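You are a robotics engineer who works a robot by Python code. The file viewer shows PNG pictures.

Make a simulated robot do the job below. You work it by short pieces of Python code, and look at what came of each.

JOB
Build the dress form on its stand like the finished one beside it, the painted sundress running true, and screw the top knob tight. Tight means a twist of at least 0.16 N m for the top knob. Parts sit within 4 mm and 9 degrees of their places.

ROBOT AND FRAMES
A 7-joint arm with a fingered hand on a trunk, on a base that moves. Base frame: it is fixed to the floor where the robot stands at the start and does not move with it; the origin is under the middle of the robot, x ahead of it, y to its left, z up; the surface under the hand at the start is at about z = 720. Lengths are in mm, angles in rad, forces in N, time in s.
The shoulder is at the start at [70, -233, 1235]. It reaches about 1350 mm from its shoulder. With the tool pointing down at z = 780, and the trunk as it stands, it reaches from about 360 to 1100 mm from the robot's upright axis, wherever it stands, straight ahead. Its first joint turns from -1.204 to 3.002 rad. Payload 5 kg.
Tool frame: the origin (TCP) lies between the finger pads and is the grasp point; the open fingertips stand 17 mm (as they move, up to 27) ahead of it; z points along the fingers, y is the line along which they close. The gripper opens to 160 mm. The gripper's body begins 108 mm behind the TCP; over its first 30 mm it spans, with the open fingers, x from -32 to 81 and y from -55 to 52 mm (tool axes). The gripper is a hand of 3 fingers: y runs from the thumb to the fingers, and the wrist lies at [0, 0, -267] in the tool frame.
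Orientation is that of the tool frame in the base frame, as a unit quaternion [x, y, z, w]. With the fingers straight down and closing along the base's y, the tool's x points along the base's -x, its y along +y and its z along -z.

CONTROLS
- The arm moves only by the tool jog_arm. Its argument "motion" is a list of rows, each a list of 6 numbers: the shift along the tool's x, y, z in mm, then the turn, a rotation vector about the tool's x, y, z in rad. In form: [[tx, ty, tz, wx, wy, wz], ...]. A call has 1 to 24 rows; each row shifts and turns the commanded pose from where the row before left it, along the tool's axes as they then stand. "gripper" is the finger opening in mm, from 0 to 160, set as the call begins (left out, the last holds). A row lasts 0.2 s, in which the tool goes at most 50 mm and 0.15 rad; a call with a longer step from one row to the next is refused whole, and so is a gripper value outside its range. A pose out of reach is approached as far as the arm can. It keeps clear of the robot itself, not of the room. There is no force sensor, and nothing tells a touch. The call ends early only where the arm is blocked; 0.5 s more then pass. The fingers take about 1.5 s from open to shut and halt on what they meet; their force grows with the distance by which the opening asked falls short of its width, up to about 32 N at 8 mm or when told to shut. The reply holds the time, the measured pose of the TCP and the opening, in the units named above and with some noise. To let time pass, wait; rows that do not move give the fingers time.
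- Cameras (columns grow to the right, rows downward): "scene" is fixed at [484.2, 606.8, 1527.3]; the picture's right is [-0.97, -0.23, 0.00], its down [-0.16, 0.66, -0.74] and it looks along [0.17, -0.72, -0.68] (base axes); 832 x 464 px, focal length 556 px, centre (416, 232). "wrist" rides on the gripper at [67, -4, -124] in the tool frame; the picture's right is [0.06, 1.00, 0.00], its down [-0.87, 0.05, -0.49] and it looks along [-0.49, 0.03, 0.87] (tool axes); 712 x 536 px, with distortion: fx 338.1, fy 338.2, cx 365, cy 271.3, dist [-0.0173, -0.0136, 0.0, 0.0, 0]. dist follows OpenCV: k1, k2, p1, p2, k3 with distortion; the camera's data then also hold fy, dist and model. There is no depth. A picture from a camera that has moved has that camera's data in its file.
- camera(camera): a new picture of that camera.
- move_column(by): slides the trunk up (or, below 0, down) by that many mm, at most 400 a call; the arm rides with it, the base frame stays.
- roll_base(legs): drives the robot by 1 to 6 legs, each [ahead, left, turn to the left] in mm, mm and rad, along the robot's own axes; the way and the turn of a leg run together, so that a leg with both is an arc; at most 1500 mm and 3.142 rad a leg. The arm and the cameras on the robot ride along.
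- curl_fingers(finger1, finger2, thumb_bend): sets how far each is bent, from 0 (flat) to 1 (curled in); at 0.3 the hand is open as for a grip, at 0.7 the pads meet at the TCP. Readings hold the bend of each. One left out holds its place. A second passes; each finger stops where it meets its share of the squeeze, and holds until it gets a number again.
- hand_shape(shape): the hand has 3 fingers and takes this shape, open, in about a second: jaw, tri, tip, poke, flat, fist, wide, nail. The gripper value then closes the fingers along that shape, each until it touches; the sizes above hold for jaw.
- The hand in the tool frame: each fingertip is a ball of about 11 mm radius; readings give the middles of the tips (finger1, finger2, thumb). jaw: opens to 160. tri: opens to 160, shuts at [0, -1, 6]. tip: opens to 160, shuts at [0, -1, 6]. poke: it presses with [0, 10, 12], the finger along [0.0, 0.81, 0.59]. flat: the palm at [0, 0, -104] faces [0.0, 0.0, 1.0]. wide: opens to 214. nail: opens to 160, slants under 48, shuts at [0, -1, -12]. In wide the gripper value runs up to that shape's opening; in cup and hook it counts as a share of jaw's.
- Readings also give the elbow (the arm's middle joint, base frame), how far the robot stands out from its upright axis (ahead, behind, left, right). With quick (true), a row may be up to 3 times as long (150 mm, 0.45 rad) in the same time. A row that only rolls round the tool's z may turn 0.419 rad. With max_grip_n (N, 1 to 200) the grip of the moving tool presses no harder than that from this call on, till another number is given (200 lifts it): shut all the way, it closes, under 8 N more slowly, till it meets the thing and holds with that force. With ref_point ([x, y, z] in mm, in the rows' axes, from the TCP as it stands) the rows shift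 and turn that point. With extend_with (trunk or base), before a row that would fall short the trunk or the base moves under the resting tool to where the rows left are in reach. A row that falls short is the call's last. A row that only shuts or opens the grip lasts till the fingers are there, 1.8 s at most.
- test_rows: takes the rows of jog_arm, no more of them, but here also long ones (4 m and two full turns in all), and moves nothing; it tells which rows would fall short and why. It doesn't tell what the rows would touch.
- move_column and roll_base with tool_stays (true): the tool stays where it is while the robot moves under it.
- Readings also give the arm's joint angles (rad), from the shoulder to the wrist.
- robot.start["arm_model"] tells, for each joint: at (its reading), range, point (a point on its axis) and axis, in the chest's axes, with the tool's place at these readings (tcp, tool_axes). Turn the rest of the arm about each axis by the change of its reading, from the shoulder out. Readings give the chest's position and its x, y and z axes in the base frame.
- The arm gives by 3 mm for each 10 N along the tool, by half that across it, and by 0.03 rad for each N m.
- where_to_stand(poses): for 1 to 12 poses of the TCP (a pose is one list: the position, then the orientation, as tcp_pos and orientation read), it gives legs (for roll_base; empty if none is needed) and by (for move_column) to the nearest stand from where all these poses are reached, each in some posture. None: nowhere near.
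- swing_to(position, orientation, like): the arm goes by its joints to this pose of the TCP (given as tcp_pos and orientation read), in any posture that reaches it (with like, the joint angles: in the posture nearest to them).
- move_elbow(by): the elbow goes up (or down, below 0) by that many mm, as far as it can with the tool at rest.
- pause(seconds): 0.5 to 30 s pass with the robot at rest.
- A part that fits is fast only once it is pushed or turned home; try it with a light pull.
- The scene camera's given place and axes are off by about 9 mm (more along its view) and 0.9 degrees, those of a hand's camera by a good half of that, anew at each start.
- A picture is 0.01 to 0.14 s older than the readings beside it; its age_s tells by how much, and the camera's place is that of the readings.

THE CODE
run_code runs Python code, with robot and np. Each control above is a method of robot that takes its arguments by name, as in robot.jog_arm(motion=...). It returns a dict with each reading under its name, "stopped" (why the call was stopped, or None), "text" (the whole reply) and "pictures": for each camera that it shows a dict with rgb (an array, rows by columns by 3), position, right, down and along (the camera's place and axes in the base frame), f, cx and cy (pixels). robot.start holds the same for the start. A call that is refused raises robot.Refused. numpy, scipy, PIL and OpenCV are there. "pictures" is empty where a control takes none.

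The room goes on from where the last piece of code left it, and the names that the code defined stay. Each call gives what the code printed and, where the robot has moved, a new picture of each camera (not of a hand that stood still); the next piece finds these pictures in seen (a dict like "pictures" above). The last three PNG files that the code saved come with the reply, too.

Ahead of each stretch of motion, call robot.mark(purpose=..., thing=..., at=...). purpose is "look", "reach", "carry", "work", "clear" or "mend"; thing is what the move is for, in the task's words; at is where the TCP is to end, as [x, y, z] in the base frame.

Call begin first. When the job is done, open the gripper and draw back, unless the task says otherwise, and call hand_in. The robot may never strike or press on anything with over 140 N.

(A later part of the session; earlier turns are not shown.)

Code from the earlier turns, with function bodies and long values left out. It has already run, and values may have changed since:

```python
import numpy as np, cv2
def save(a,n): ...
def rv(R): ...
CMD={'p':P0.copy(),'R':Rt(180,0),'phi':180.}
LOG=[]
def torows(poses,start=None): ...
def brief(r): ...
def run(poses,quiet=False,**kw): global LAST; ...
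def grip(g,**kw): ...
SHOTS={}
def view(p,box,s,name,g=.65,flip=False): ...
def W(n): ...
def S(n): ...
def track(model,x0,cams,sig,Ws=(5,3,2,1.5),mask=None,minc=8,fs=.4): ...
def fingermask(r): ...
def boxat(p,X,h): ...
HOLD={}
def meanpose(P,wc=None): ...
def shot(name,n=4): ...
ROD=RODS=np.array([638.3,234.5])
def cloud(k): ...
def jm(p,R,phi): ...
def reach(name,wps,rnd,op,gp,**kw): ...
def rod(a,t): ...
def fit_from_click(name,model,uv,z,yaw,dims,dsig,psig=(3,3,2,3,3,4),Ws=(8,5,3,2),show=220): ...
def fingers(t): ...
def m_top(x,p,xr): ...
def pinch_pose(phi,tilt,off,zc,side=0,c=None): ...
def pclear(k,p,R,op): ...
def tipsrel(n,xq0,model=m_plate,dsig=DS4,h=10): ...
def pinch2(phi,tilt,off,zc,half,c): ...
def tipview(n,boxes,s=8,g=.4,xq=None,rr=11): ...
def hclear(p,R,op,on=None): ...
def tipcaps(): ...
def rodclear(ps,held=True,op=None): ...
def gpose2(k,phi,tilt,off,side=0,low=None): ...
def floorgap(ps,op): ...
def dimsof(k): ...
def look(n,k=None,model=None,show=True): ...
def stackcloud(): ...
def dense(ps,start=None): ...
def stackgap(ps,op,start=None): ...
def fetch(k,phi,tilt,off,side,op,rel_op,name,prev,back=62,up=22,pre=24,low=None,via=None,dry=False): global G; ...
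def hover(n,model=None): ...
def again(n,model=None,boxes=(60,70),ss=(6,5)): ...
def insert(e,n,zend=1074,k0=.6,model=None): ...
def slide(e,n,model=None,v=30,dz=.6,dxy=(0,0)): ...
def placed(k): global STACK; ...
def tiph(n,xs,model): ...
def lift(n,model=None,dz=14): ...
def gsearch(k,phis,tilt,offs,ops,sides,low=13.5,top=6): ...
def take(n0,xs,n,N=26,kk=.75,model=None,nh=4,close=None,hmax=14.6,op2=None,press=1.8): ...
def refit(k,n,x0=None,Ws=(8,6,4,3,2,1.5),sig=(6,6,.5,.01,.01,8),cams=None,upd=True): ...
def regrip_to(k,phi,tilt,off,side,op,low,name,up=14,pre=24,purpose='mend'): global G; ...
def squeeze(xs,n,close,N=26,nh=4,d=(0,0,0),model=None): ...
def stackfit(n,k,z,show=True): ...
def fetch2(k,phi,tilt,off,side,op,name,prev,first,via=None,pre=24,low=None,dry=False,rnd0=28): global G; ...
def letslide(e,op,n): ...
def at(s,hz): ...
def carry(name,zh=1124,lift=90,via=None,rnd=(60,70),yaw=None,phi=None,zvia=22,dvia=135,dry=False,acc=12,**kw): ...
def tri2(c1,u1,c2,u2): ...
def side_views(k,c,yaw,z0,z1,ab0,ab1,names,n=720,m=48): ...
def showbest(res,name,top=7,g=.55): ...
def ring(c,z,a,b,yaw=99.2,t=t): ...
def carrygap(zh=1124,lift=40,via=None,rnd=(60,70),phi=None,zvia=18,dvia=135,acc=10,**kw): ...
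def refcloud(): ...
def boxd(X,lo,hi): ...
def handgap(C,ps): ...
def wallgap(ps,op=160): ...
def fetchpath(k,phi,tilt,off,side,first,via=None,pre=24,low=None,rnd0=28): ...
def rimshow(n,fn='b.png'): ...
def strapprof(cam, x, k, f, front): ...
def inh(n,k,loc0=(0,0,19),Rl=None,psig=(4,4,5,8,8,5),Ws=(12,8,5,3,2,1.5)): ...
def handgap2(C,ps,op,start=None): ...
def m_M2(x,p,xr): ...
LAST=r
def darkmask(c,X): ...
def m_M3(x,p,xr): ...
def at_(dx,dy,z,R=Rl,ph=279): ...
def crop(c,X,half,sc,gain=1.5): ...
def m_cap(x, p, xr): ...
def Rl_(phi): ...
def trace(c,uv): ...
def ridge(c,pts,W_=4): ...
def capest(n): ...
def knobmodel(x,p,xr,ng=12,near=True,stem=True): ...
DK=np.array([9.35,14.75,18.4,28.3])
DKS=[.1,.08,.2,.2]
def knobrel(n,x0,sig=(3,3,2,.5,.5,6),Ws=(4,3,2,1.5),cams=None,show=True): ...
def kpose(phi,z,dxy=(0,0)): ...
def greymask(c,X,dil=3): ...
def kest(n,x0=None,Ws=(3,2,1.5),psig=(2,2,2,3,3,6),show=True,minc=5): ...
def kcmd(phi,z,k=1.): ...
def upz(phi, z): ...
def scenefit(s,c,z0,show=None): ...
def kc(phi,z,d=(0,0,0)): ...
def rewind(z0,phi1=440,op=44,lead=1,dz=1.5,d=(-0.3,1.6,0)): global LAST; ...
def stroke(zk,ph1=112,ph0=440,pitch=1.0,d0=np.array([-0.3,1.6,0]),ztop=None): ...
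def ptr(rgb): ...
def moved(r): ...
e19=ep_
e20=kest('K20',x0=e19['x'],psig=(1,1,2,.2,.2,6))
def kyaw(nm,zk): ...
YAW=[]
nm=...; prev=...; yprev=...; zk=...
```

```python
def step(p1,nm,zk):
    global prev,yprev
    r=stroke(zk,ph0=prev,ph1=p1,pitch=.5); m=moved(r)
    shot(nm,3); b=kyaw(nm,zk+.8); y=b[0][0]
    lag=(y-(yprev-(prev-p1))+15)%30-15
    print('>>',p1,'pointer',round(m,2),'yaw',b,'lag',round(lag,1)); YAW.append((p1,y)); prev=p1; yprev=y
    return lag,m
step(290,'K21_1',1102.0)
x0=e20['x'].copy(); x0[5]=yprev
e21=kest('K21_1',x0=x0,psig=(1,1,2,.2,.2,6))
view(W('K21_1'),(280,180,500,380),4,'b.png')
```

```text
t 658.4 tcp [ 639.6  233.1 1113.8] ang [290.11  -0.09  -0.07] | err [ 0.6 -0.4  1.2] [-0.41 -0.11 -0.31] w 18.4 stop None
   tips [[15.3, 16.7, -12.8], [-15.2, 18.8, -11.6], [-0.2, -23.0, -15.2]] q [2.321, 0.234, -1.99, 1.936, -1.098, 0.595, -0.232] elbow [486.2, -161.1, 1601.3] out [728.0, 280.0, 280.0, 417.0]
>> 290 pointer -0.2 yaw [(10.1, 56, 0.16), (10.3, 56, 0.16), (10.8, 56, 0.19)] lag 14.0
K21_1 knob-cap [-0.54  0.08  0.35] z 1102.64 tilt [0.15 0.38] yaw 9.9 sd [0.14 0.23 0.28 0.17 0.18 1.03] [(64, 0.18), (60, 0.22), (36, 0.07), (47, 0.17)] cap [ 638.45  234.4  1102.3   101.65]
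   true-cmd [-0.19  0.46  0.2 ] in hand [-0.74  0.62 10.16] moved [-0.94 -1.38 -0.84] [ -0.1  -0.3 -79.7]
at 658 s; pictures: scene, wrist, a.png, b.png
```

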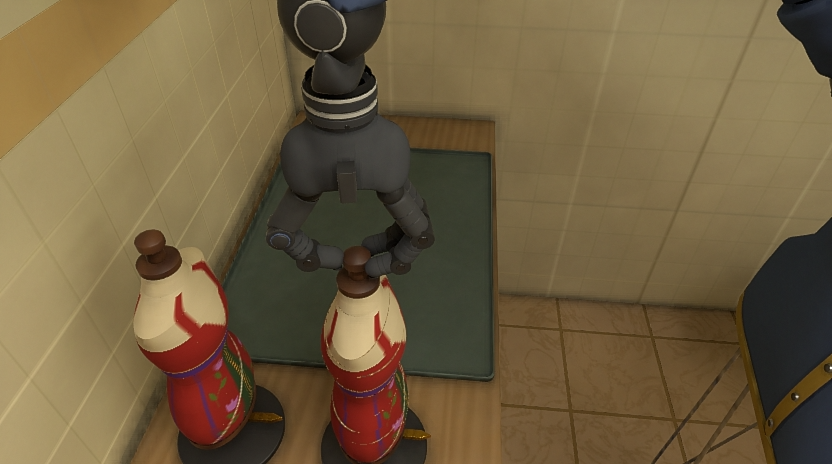

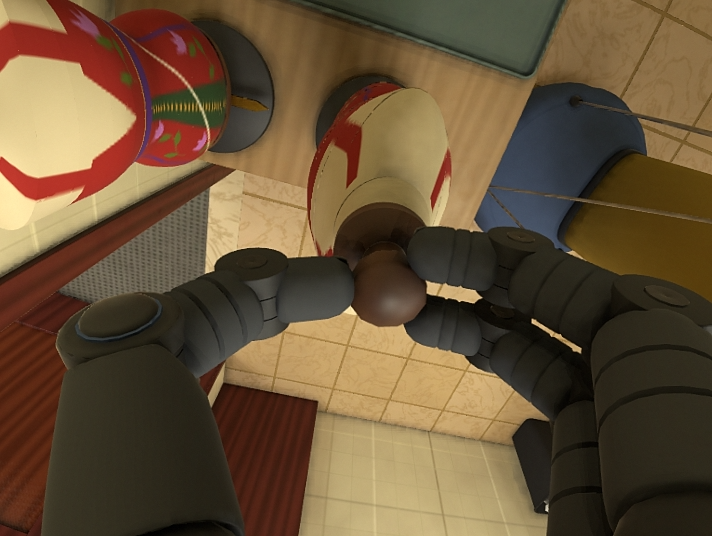

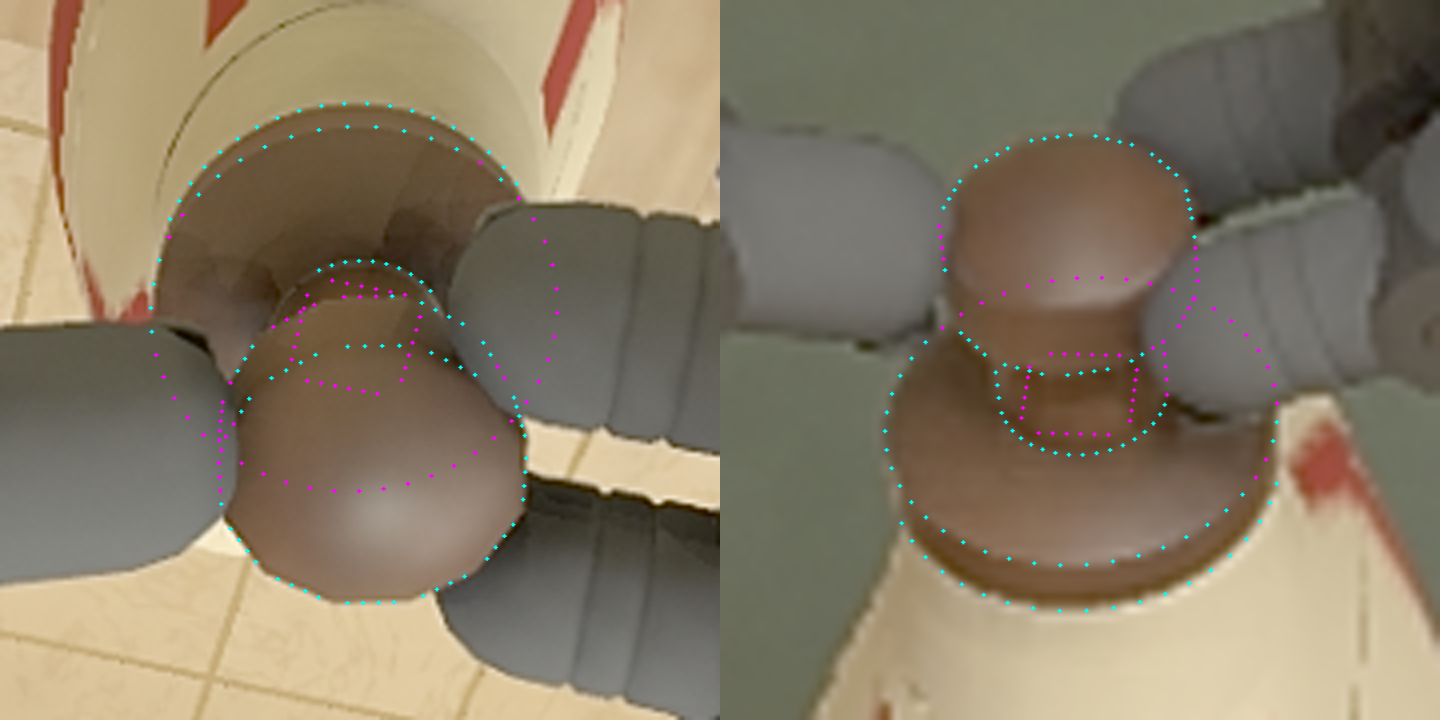

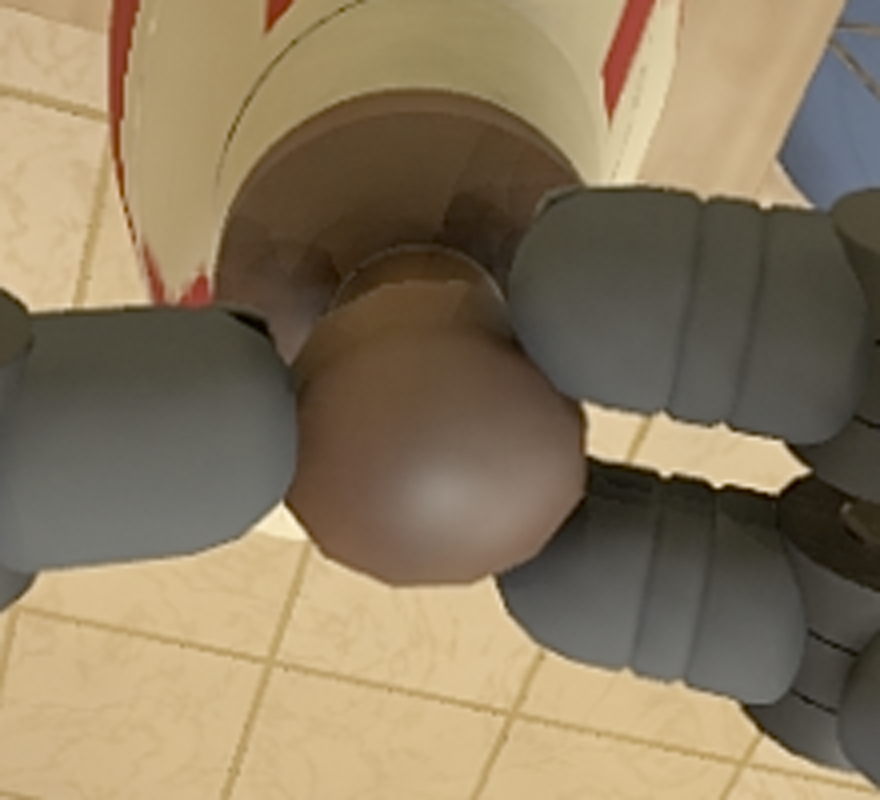

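```python
def lagstats(n=12):
    v=[];q=[]
    for i in range(n):
        r=robot.camera(camera='scene')
        if 'orientation' not in r: return None
        from scipy.spatial.transform import Rotation as Ro
        R=Ro.from_quat(r['orientation']).as_matrix(); v.append(np.degrees(rv(CMD['R'].T@R))[2]); q.append(r['joint angles'])
    return round(float(np.mean(v)),3),round(float(np.std(v)),3),np.mean(q,0).round(4).tolist()
print('before',lagstats())
robot.mark(purpose='work',thing='top knob',at=[639,233,1113])
r=grip(6,max_grip_n=200)
print('gripped',lagstats())
ps=[kc(a,1101.9) for a in (285,280,275,270)]
r=run(ps); prev=270
print('turned',lagstats(),'pointer',round(moved(r),2))
shot('K22',4); print(kyaw('K22',1102.6))
x0=e21['x'].copy(); x0[5]=kyaw('K22',1102.6)[0][0]
e22=kest('K22',x0=x0,psig=(1,1,2,.2,.2,6))
view(W('K22'),(280,180,500,380),4,'b.png')
```

```text
before None
t 659.1 tcp [ 639.9  233.3 1113.6] ang [290.2   -0.23   0.12] | err [ 0.9 -0.2  1. ] [-0.6   0.02 -0.22] w 16.6 stop None
   tips [[15.7, 15.4, -13.4], [-15.2, 18.3, -11.9], [0.0, -21.6, -14.8]] q [2.321, 0.232, -1.991, 1.936, -1.098, 0.597, -0.236] elbow [486.2, -161.1, 1601.3] out [727.0, 280.0, 280.0, 416.0]
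gripped None
t 660.2 tcp [ 639.5  232.9 1113.8] ang [270.97   0.08   0.24] | err [0.4 0.1 0.9] [-0.26  0.22  0.55] w 16.3 stop None
   tips [[15.7, 15.4, -13.4], [-15.2, 18.3, -11.9], [0.2, -21.8, -14.5]] q [2.297, 0.244, -1.96, 1.932, -1.134, 0.588, 0.091] elbow [493.3, -164.1, 1588.6] out [728.0, 280.0, 280.0, 421.0]
turned None pointer -0.15
[(21.9, 49, 0.14), (23.1, 48, 0.16), (22.9, 48, 0.16)]
K22 knob-cap [-0.47  0.09  0.27] z 1102.46 tilt [-0.02  0.17] yaw 21.7 sd [0.14 0.23 0.28 0.18 0.18 1.21] [(58, 0.19), (61, 0.3), (35, 0.07), (45, 0.16)] cap [ 638.43  234.3  1102.2   101.47]
   true-cmd [-0.25  0.95 -0.05] in hand [-0.58  0.86 10.39] moved [-0.78 -1.14 -0.61] [  -0.     0.3 -110.9]
at 660 s; pictures: scene, wrist, a.png, b.png
```

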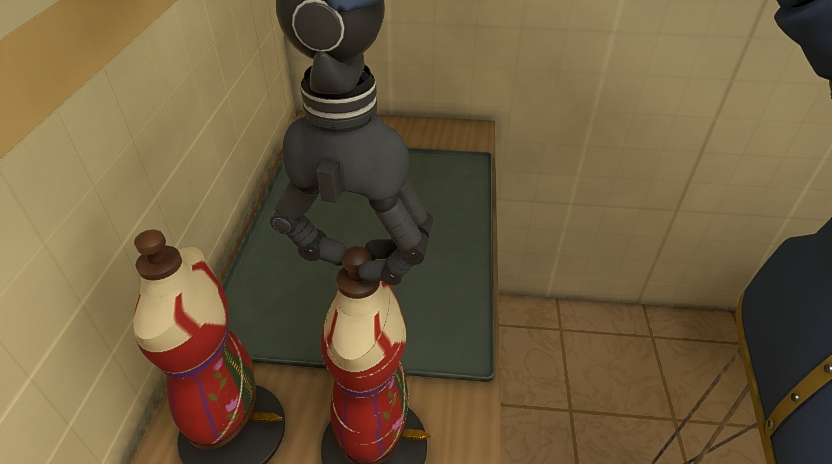

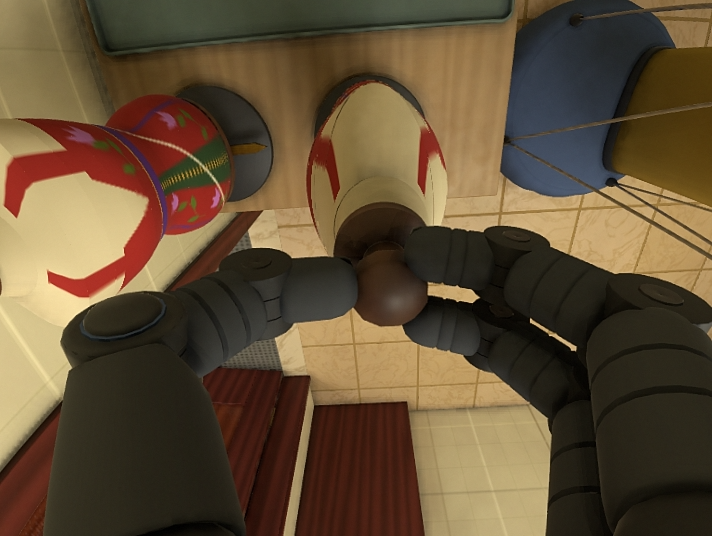

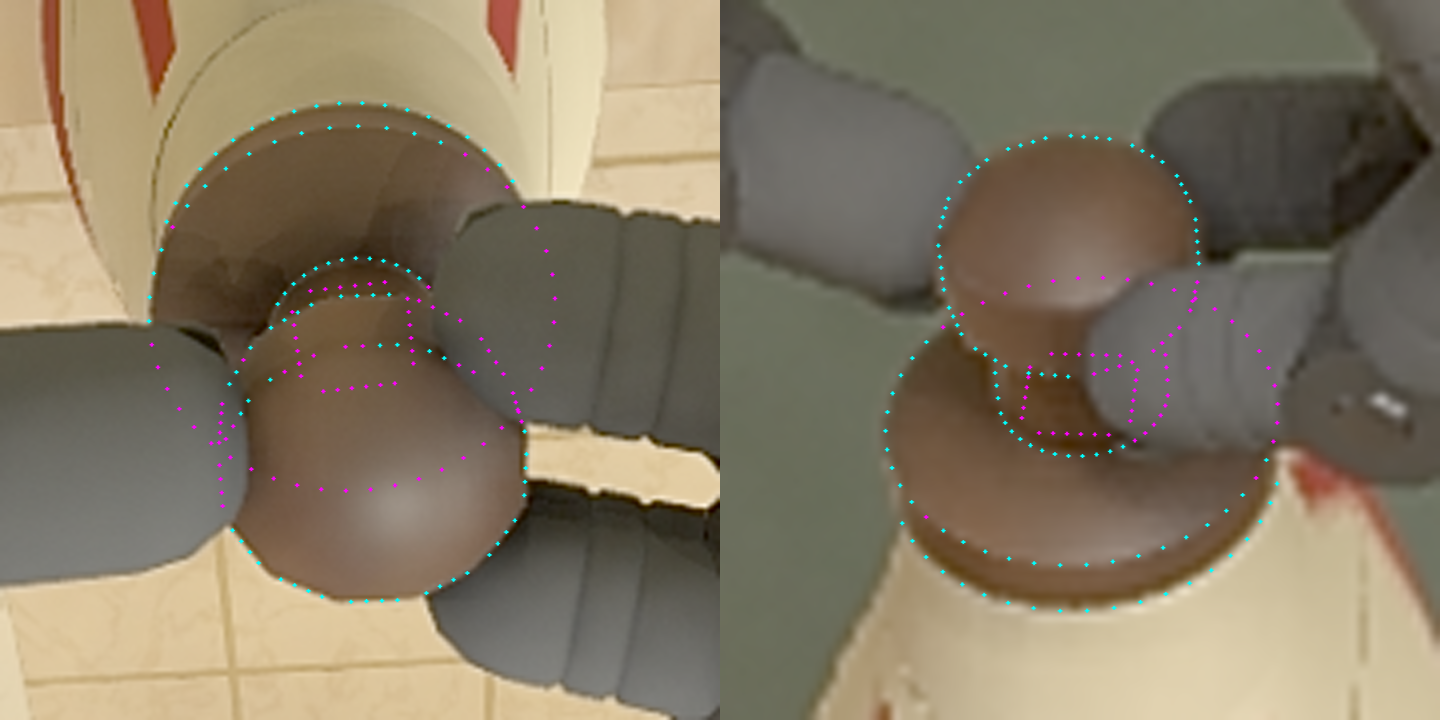

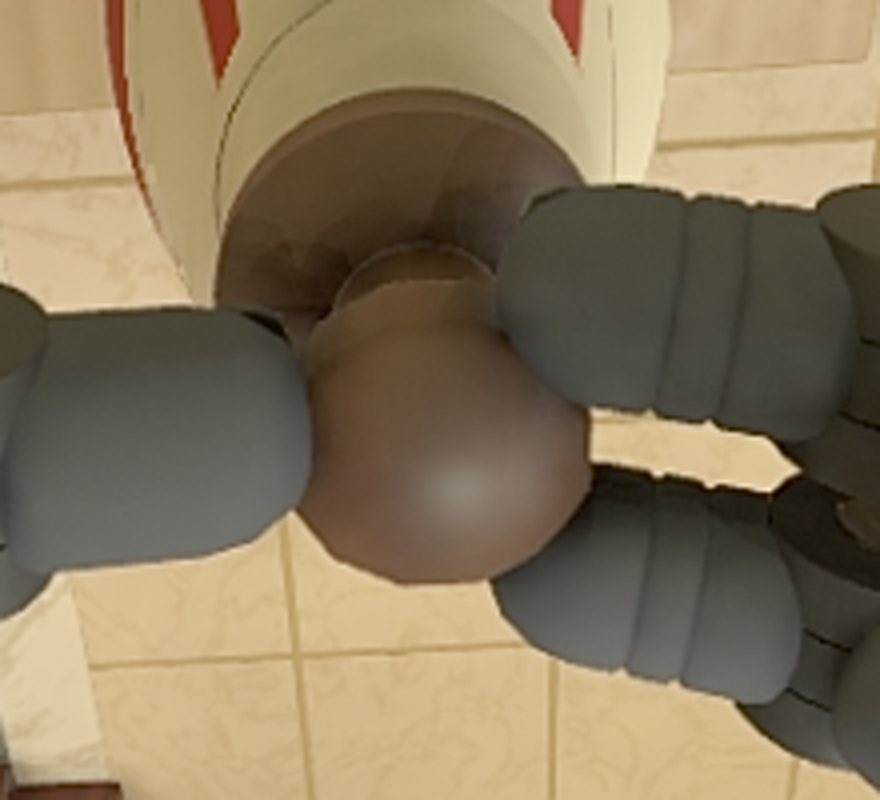

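```python
shot('K22b',12)
for nm in ['K7','K8','K11','K12','K14','K16','K17','K19_0','K19_2','K21_0','K21_1','K22','K22b']:
    P=SHOTS[nm][0]; p_,R_=meanpose(P); c=P['cmd']
    print(nm,round(c['phi']),'lag deg (tool z)',np.degrees(rv(c['R'].T@R_)).round(2),'reading',P['r']['joint angles'])
```

```text
K7 190 lag deg (tool z) [0.59 0.28 0.13] reading [2.236, 0.297, -1.859, 1.977, -1.204, 0.48, 1.518]
K8 112 lag deg (tool z) [ 0.07 -0.47  0.34] reading [2.264, 0.227, -1.888, 1.946, -1.253, 0.517, 2.871]
K11 290 lag deg (tool z) [-0.17  0.41  0.09] reading [2.334, 0.225, -2.007, 1.932, -1.079, 0.606, -0.232]
K12 112 lag deg (tool z) [ 0.02 -0.46  0.3 ] reading [2.25, 0.26, -1.892, 1.932, -1.211, 0.559, 2.852]
K14 112 lag deg (tool z) [ 0.03 -0.38  0.4 ] reading [2.243, 0.262, -1.887, 1.932, -1.218, 0.555, 2.854]
K16 280 lag deg (tool z) [-0.2   0.29  0.06] reading [2.311, 0.236, -1.979, 1.932, -1.112, 0.595, -0.068]
K17 112 lag deg (tool z) [ 0.07 -0.34  0.21] reading [2.244, 0.262, -1.887, 1.932, -1.216, 0.555, 2.85]
K19_0 300 lag deg (tool z) [-0.18  0.28  0.07] reading [2.361, 0.216, -2.044, 1.941, -1.026, 0.616, -0.391]
K19_2 112 lag deg (tool z) [-0.03 -0.52  0.09] reading [2.222, 0.267, -1.857, 1.929, -1.253, 0.543, 2.84]
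K21_0 365 lag deg (tool z) [-0.54 -0.06  0.11] reading [2.426, 0.183, -2.128, 1.95, -0.918, 0.646, -1.492]
K21_1 290 lag deg (tool z) [-0.11  0.32  0.27] reading [2.321, 0.234, -1.99, 1.936, -1.098, 0.595, -0.232]
K22 270 lag deg (tool z) [-0.22  0.27 -0.38] reading [2.297, 0.244, -1.96, 1.932, -1.134, 0.588, 0.091]
K22b 270 lag deg (tool z) [-0.22  0.27 -0.38] reading [2.297, 0.244, -1.96, 1.932, -1.134, 0.588, 0.091]
at 660 s; pictures: none, as the robot has not moved
```

```python
ps=[kc(a,1101.9) for a in (265,260,255,250)]
r=run(ps); prev=250
print('pointer',round(moved(r),2))
shot('K23',6); b=kyaw('K23',1102.5); print(b)
P=SHOTS['K23'][0]; p_,R_=meanpose(P); print('lag',np.degrees(rv(P['cmd']['R'].T@R_)).round(2))
x0=e22['x'].copy(); x0[5]=b[0][0]
e23=kest('K23',x0=x0,psig=(1,1,2,.2,.2,6))
view(W('K23'),(280,180,500,380),4,'b.png')
```

```text
t 661.5 tcp [ 638.   230.8 1114.3] ang [250.62   0.11   0.35] | err [-1.1 -1.4  1.4] [-0.13  0.27  0.2 ] w 14.9 stop None
   tips [[15.3, 11.5, -12.0], [-15.6, 20.0, -10.7], [-0.4, -21.1, -14.7]] q [2.269, 0.257, -1.927, 1.93, -1.175, 0.574, 0.435] elbow [499.7, -175.6, 1581.9] out [726.0, 280.0, 280.0, 427.0]
pointer -0.07
[(22.6, 45, 0.11), (22.4, 46, 0.12), (17.7, 44, 0.26)]
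lag [-0.23  0.19 -0.14]
K23 knob-cap [-0.43  0.18  0.23] z 1102.49 tilt [-0.12  0.13] yaw 23.4 sd [0.15 0.22 0.28 0.18 0.19 1.1 ] [(53, 0.15), (53, 0.37), (34, 0.08), (40, 0.16)] cap [ 638.39  234.45 1102.26   99.32]
   true-cmd [-1.06 -0.84  0.34] in hand [-3.07  1.1  10.77] moved [-3.27 -0.9  -0.23] [  -0.1    0.5 -132.9]
at 661 s; pictures: scene, wrist, a.png, b.png
```

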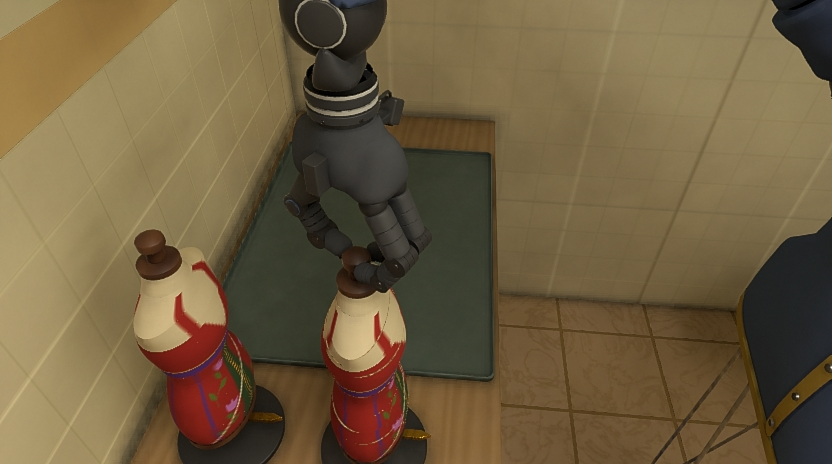

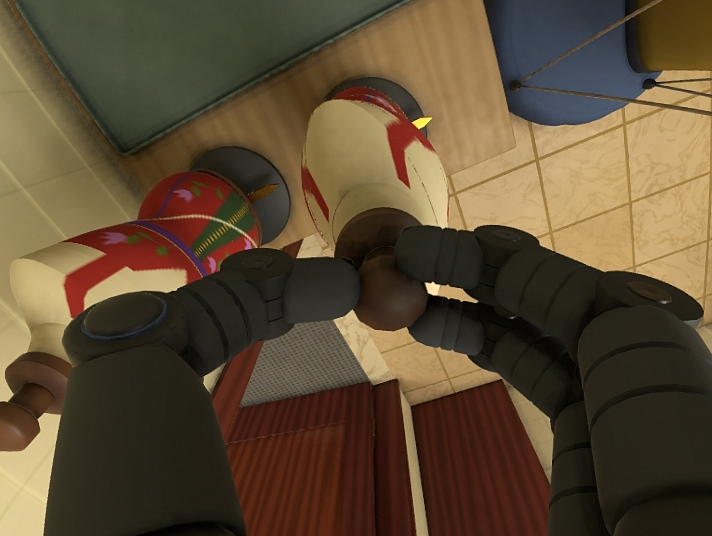

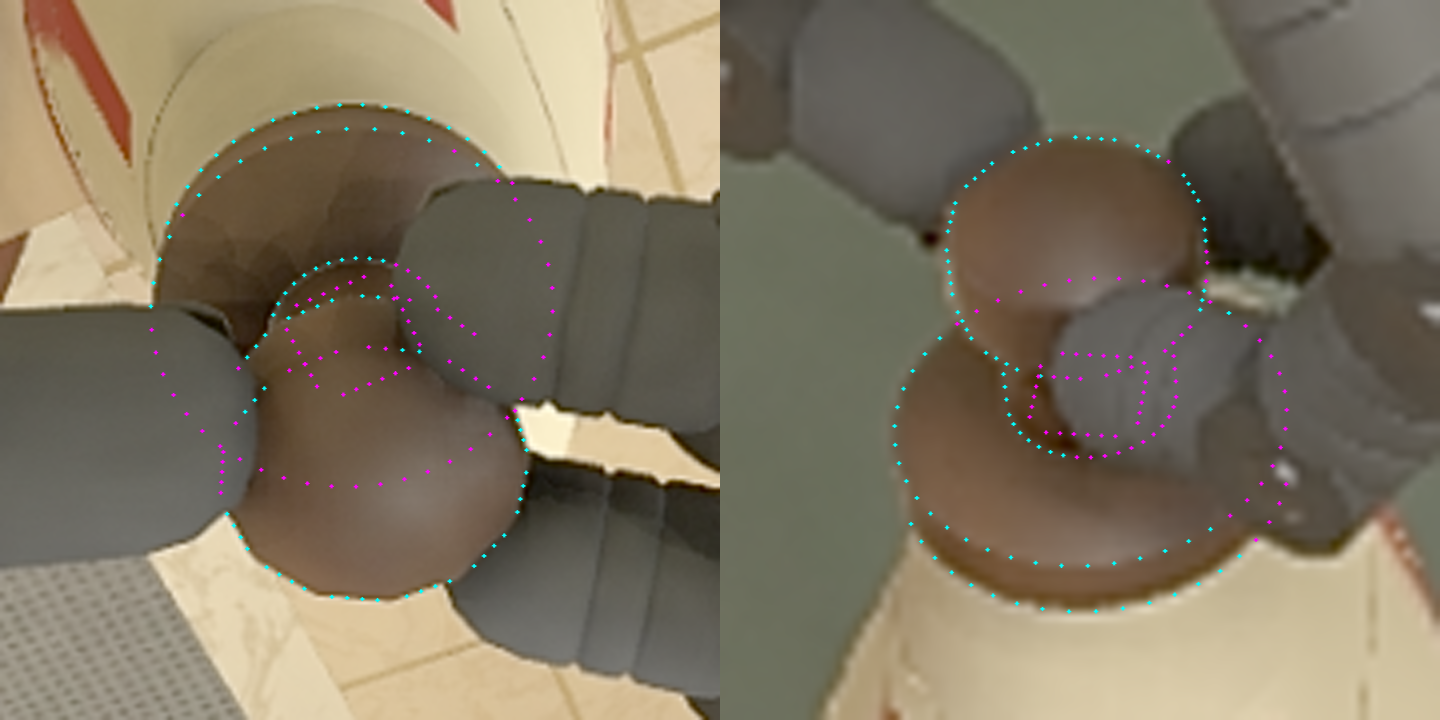

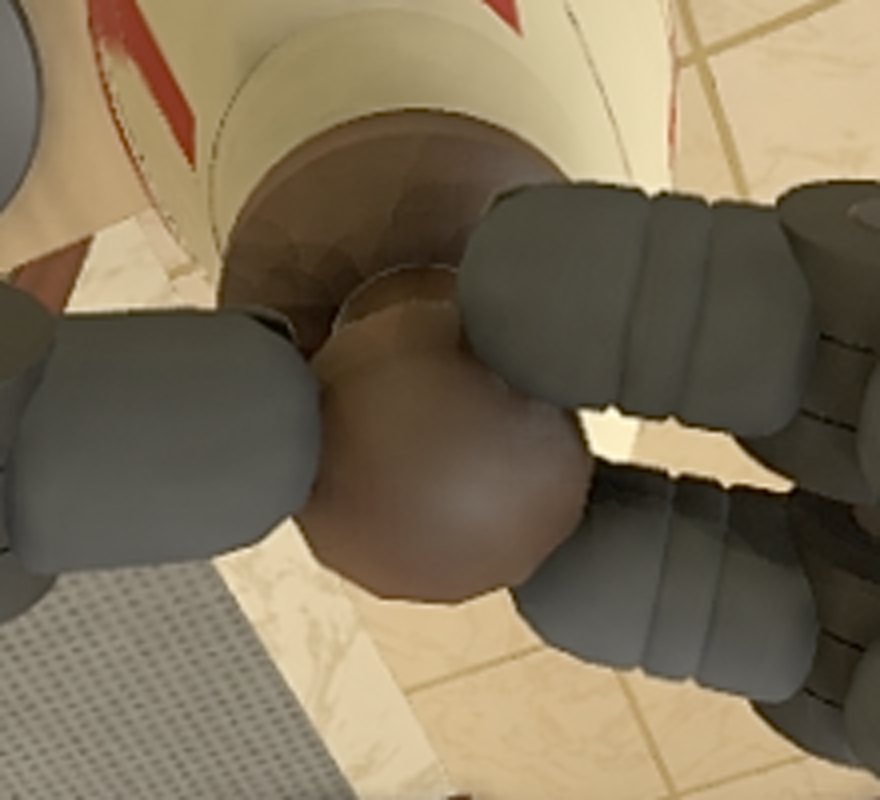

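```python
seen_=set()
for r_,c in LOG:
    if r_.get('shape')!='nail':
        k=(r_.get('shape'),int(r_['width']//4))
        if k not in seen_:
            seen_.add(k); print(r_.get('shape'),r_['time_s'],r_['width'],r_['fingertips'],r_['bend'])
print(LAST['bend'],LAST['width'])
```

```text
jaw 17.2 53.7 [[14.6, 33.7, 4.9], [-14.6, 34.3, 5.4], [-0.7, -42.0, 5.0]] [0.58, 0.58, 0.55]
jaw 18.9 43.5 [[14.5, 32.2, 6.7], [-14.5, 31.8, 5.9], [0.1, -33.6, 5.6]] [0.59, 0.59, 0.59]
jaw 20.6 19.5 [[14.6, 20.8, 6.0], [-16.1, 20.0, 6.6], [0.3, -20.8, 5.7]] [0.65, 0.65, 0.65]
jaw 33.0 37.2 [[15.2, 29.9, 5.4], [-16.0, 28.5, 5.9], [-0.3, -30.6, 4.3]] [0.6, 0.61, 0.61]
jaw 36.7 34.0 [[14.4, 27.3, 6.5], [-14.6, 27.7, 6.5], [-0.3, -29.1, 4.3]] [0.61, 0.61, 0.62]
jaw 38.9 13.3 [[14.7, 16.8, 6.4], [-15.6, 16.0, 6.0], [0.0, -21.8, 5.5]] [0.67, 0.67, 0.66]
jaw 40.5 0.0 [[15.0, 6.9, 6.2], [-14.9, 6.8, 6.3], [0.3, -9.5, 3.7]] [0.71, 0.71, 0.7]
jaw 96.7 20.3 [[15.2, 21.0, 6.0], [-15.6, 20.2, 5.1], [-0.1, -20.5, 5.3]] [0.65, 0.65, 0.65]
jaw 117.9 98.8 [[15.2, 59.8, 5.3], [-15.3, 61.8, 7.2], [0.3, -62.3, 5.3]] [0.45, 0.45, 0.46]
jaw 124.2 86.1 [[13.8, 51.3, 6.1], [-15.1, 47.9, 5.2], [-0.2, -59.5, 5.1]] [0.5, 0.51, 0.46]
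jaw 125.3 78.7 [[14.9, 44.4, 5.6], [-15.5, 47.7, 6.2], [-0.3, -55.4, 5.0]] [0.53, 0.52, 0.48]
jaw 127.4 101.5 [[14.5, 60.6, 6.4], [-15.1, 61.7, 6.8], [-0.1, -67.2, 5.8]] [0.45, 0.44, 0.44]
jaw 128.7 104.0 [[14.5, 61.7, 7.2], [-14.9, 62.2, 6.7], [-0.8, -64.1, 4.6]] [0.44, 0.44, 0.44]
jaw 130.1 88.9 [[15.0, 54.1, 6.1], [-15.3, 54.6, 5.8], [-0.4, -58.2, 5.2]] [0.48, 0.48, 0.47]
jaw 132.1 59.5 [[15.1, 40.2, 6.5], [-15.5, 39.7, 6.2], [0.4, -41.2, 5.1]] [0.55, 0.56, 0.55]
jaw 140.5 83.7 [[14.5, 55.7, 6.3], [-15.0, 44.2, 6.2], [0.9, -57.2, 3.9]] [0.48, 0.53, 0.48]
jaw 152.1 146.0 [[14.9, 83.1, 6.7], [-15.2, 83.5, 7.1], [0.2, -84.8, 6.0]] [0.34, 0.33, 0.34]
jaw 154.3 136.1 [[15.2, 78.2, 6.8], [-15.1, 70.9, 8.8], [-0.2, -75.4, 5.3]] [0.36, 0.4, 0.36]
jaw 155.4 124.0 [[15.1, 78.9, 6.0], [-15.0, 64.0, 8.5], [-0.5, -72.5, 5.3]] [0.36, 0.43, 0.39]
jaw 158.6 142.2 [[15.4, 81.6, 6.3], [-15.5, 81.7, 6.6], [-0.6, -84.4, 4.5]] [0.34, 0.34, 0.35]
jaw 161.7 132.6 [[14.7, 75.3, 7.1], [-15.3, 75.5, 7.9], [0.0, -75.5, 6.9]] [0.37, 0.38, 0.37]
jaw 162.2 129.6 [[14.7, 75.3, 7.1], [-15.3, 75.5, 7.9], [-0.1, -74.9, 5.3]] [0.38, 0.38, 0.38]
jaw 199.1 108.4 [[14.6, 65.2, 6.5], [-15.3, 65.8, 6.3], [-0.1, -66.8, 4.5]] [0.42, 0.43, 0.43]
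jaw 225.9 92.5 [[14.6, 53.7, 6.3], [-14.9, 59.3, 5.9], [0.0, -59.0, 4.6]] [0.48, 0.46, 0.47]
jaw 265.7 112.3 [[15.4, 65.8, 7.4], [-14.7, 67.1, 5.6], [-0.2, -67.6, 5.1]] [0.42, 0.42, 0.42]
jaw 323.7 68.8 [[15.0, 44.8, 6.3], [-14.4, 44.8, 5.1], [0.3, -46.5, 5.3]] [0.53, 0.53, 0.53]
jaw 422.0 120.5 [[15.0, 69.5, 5.6], [-14.9, 71.9, 7.0], [0.5, -71.9, 4.4]] [0.4, 0.4, 0.4]
jaw 429.5 119.9 [[15.6, 69.5, 5.8], [-15.1, 70.0, 7.3], [-0.5, -72.5, 4.3]] [0.4, 0.4, 0.4]
jaw 463.7 149.1 [[15.1, 85.2, 7.0], [-15.4, 84.5, 7.0], [-0.6, -86.2, 5.7]] [0.33, 0.33, 0.33]
jaw 484.9 152.6 [[14.7, 87.7, 6.1], [-14.6, 86.5, 5.9], [0.5, -88.8, 5.2]] [0.32, 0.32, 0.32]
jaw 493.3 48.5 [[14.4, 32.1, 6.1], [-14.5, 31.8, 6.2], [-0.2, -37.5, 3.1]] [0.59, 0.59, 0.57]
jaw 496.0 66.8 [[15.0, 43.5, 6.0], [-14.8, 43.9, 6.0], [-0.2, -45.6, 4.2]] [0.53, 0.53, 0.53]
jaw 499.9 47.7 [[15.6, 31.9, 5.8], [-15.3, 31.4, 6.2], [0.8, -36.6, 5.0]] [0.59, 0.59, 0.57]
jaw 503.3 63.7 [[14.8, 41.9, 6.1], [-14.5, 42.2, 6.4], [-0.2, -44.2, 5.2]] [0.54, 0.54, 0.54]
[0.74, 0.71, 0.55] 14.9
at 661 s; pictures: none, as the robot has not moved
```

```python
robot.mark(purpose='reach',thing='top knob',at=[639,233,1129])
HOLD['loc']=np.array([0.0,1.3,27.0])
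p0,R0=CMD['p'].copy(),CMD['R'].copy()
tgt=kc(305,1102.3); ps=[(p0,R0,250)]*2
for w in np.linspace(0,1,8)[1:]:
    a=250+55*w; q=kc(a,1102.3); ps.append((np.r_[q[0][:2],p0[2]*(1-w)+tgt[0][2]*w],q[1],a))
print(np.round(torows(ps),2)[[2,-1]])
r=run(ps,gripper=46)
r=robot.hand_shape(shape='jaw'); LAST=r; LOG.append(({k:v for k,v in r.items() if k!='pictures'},dict(CMD))); brief(r)
shot('K24',4); b=kyaw('K24',1102.5); print(b)
x0=e23['x'].copy(); x0[5]=b[0][0]
e24=kest('K24',x0=x0,psig=(1,1,2,.2,.2,6))
a=scenefit(S('K24'),ROD,1102.3); print(ptr(S('K24')['rgb']))
save(W('K24')['rgb'],'b.png')
```

```text
[[ 0.    0.72 -2.34 -0.   -0.   -0.14]
 [-0.19  0.01 -2.34  0.   -0.   -0.14]]
t 664.6 tcp [ 639.5  233.6 1131. ] ang [305.49  -0.15   0.05] | err [1.3 0.2 1.7] [-0.5  -0.07  0.07] w 48.2 stop None
   tips [[15.2, 33.4, -10.7], [-15.1, 33.3, -11.8], [-0.3, -35.8, -13.1]] q [2.356, 0.23, -2.007, 1.93, -1.079, 0.628, -0.503] elbow [472.5, -158.6, 1615.8] out [724.0, 280.0, 280.0, 415.0]
t 665.5 tcp [ 639.6  233.7 1130.6] ang [305.38  -0.15   0.05] | err [1.4 0.3 1.3] [-0.5  -0.07 -0.04] w 159.1 stop None
   tips [[15.0, 89.7, 6.8], [-15.9, 90.3, 6.0], [0.3, -90.1, 6.1]] q [2.356, 0.23, -2.007, 1.93, -1.079, 0.628, -0.501] elbow [472.5, -158.6, 1615.8] out [731.0, 280.0, 280.0, 415.0]
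[(22.6, 58, 0.1), (22.7, 58, 0.12), (22.6, 58, 0.12)]
K24 knob-cap [-0.66  0.31  0.45] z 1102.67 tilt [-0.02  0.24] yaw 23.1 sd [0.13 0.22 0.28 0.18 0.18 1.04] [(68, 0.15), (82, 0.25), (50, 0.06), (55, 0.18)] cap [ 638.49  234.38 1102.21  102.73]
   true-cmd [ 0.16 -0.06 -0.16] in hand [-1.47 -0.37 26.47] moved [-1.47 -1.67 -0.53] [  0.   -0.3 -77.7]
[ 638.48  234.43 1102.25] 72 0.22 knob [ 638.48  234.42 1101.85    0.     -0.    168.82] 76 0.32 gap -0.4
[419.386 433.99 ]
at 665 s; pictures: scene, wrist, a.png, b.png
```

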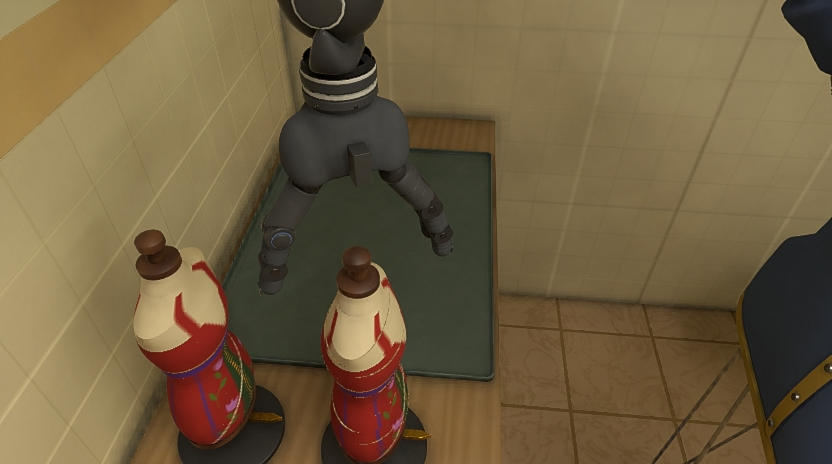

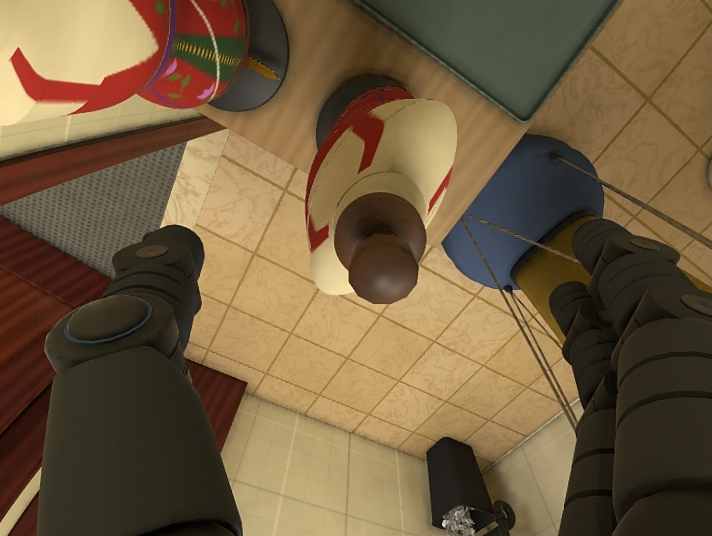

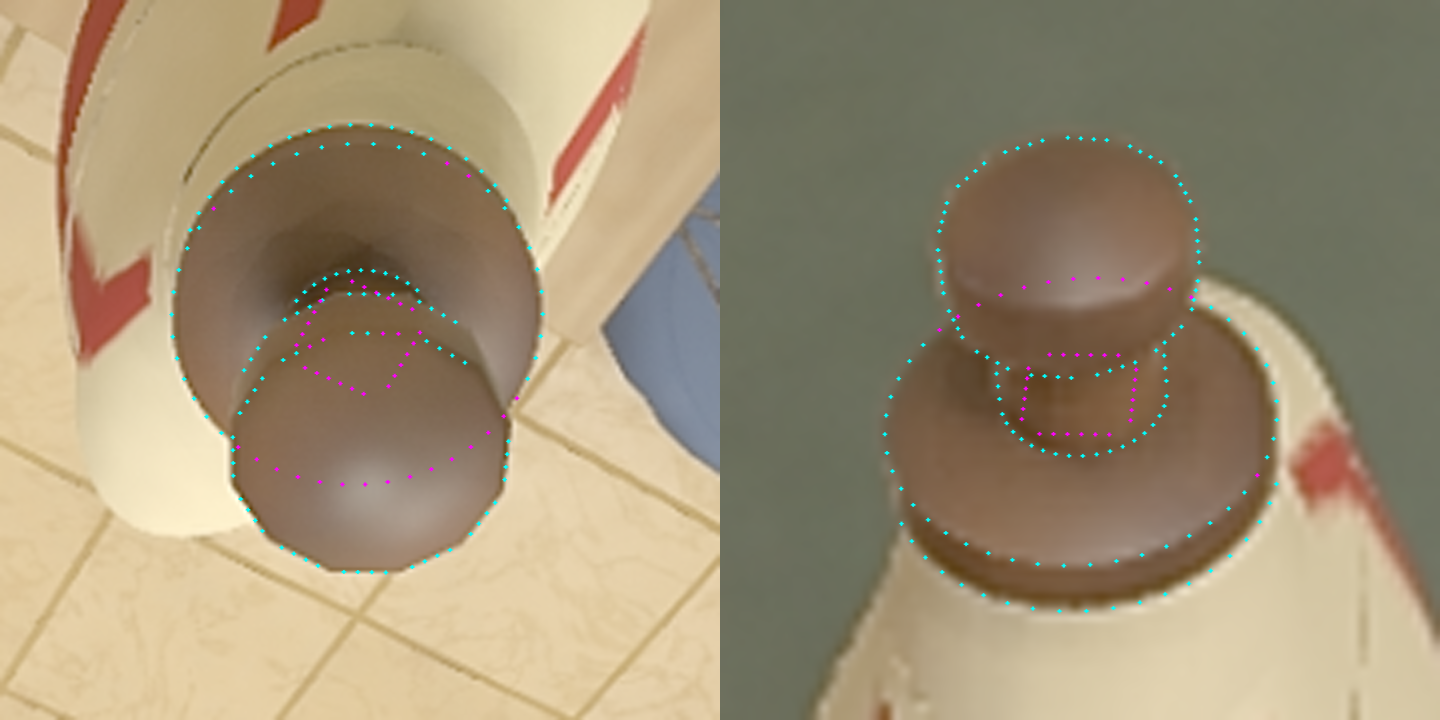

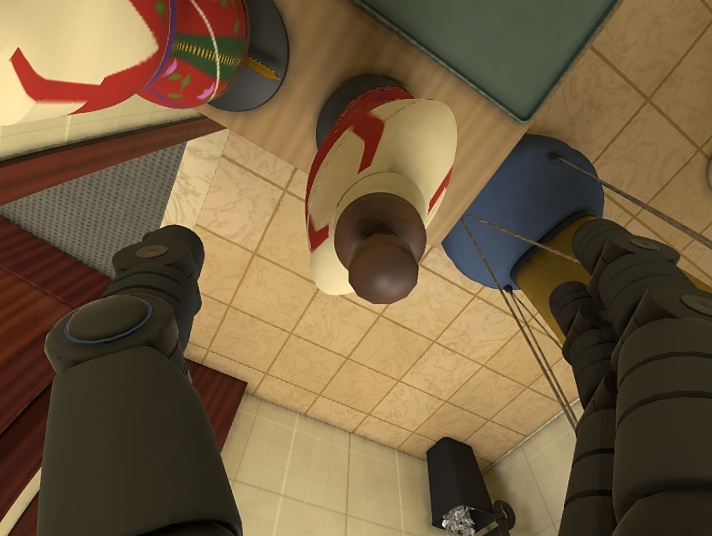

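```python
robot.mark(purpose='work',thing='top knob',at=[638,235,1129])
dd=CMD['R']@np.array([-2.0,-1.3,0])
r=run([kc(305,1102.3,dd*w) for w in (.3,.6,1,1,1)],gripper=34)
r=grip(0,max_grip_n=200)
def report(nm):
    shot(nm,5); b=kyaw(nm,1102.5); P=SHOTS[nm][0]; p_,R_=meanpose(P)
    print('>>',nm,'yaw',b,'lag',np.degrees(rv(P['cmd']['R'].T@R_)).round(2),'pointer',(ptr(S(nm)['rgb'])[1]-434.02).round(2))
    x0=e24['x'].copy(); x0[5]=b[0][0]
    return kest(nm,x0=x0,psig=(1,1,2,.2,.2,6))
e25=report('K25')
view(W('K25'),(270,150,510,370),4,'b.png')
s=S('K25'); view(s,boxat(s,np.r_[ROD,1125],60),7,'c.png')
```

```text
t 668.6 tcp [ 638.1  236.3 1129.3] ang [305.38  -0.15   0.05] | err [-0.   0.5 -0. ] [-0.5  -0.07 -0.04] w 34.4 stop None
   tips [[15.2, 28.3, 6.3], [-14.6, 27.5, 7.2], [-0.4, -29.2, 5.4]] q [2.356, 0.227, -2.002, 1.929, -1.08, 0.63, -0.497] elbow [473.1, -154.8, 1615.2] out [712.0, 280.0, 280.0, 413.0]
t 670.2 tcp [ 638.9  236.5 1127.9] ang [305.23  -0.1   -0.05] | err [ 0.8  0.7 -1.4] [-0.39 -0.12 -0.19] w 20.9 stop None
   tips [[15.3, 19.3, 4.7], [-15.0, 16.2, 4.8], [0.7, -22.2, 3.8]] q [2.354, 0.227, -2.004, 1.927, -1.08, 0.628, -0.496] elbow [473.1, -154.8, 1615.2] out [710.0, 280.0, 280.0, 412.0]
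>> K25 yaw [(23.4, 56, 0.12), (23.4, 57, 0.12), (13.8, 54, 0.36)] lag [-0.21  0.29  0.13] pointer 0.05
K25 knob-cap [-0.64  0.11  0.29] z 1102.56 tilt [0.01 0.29] yaw 23.9 sd [0.14 0.22 0.28 0.19 0.18 1.13] [(62, 0.18), (61, 0.31), (36, 0.07), (42, 0.14)] cap [ 638.39  234.27 1102.27   99.25]
   true-cmd [-0.4   0.86 -0.55] in hand [ 1.84  1.28 26.2 ] moved [ 1.84 -0.02 -0.8 ] [ -0.   -0.3 -78.6]
at 670 s; pictures: scene, wrist, a.png, b.png, c.png
```

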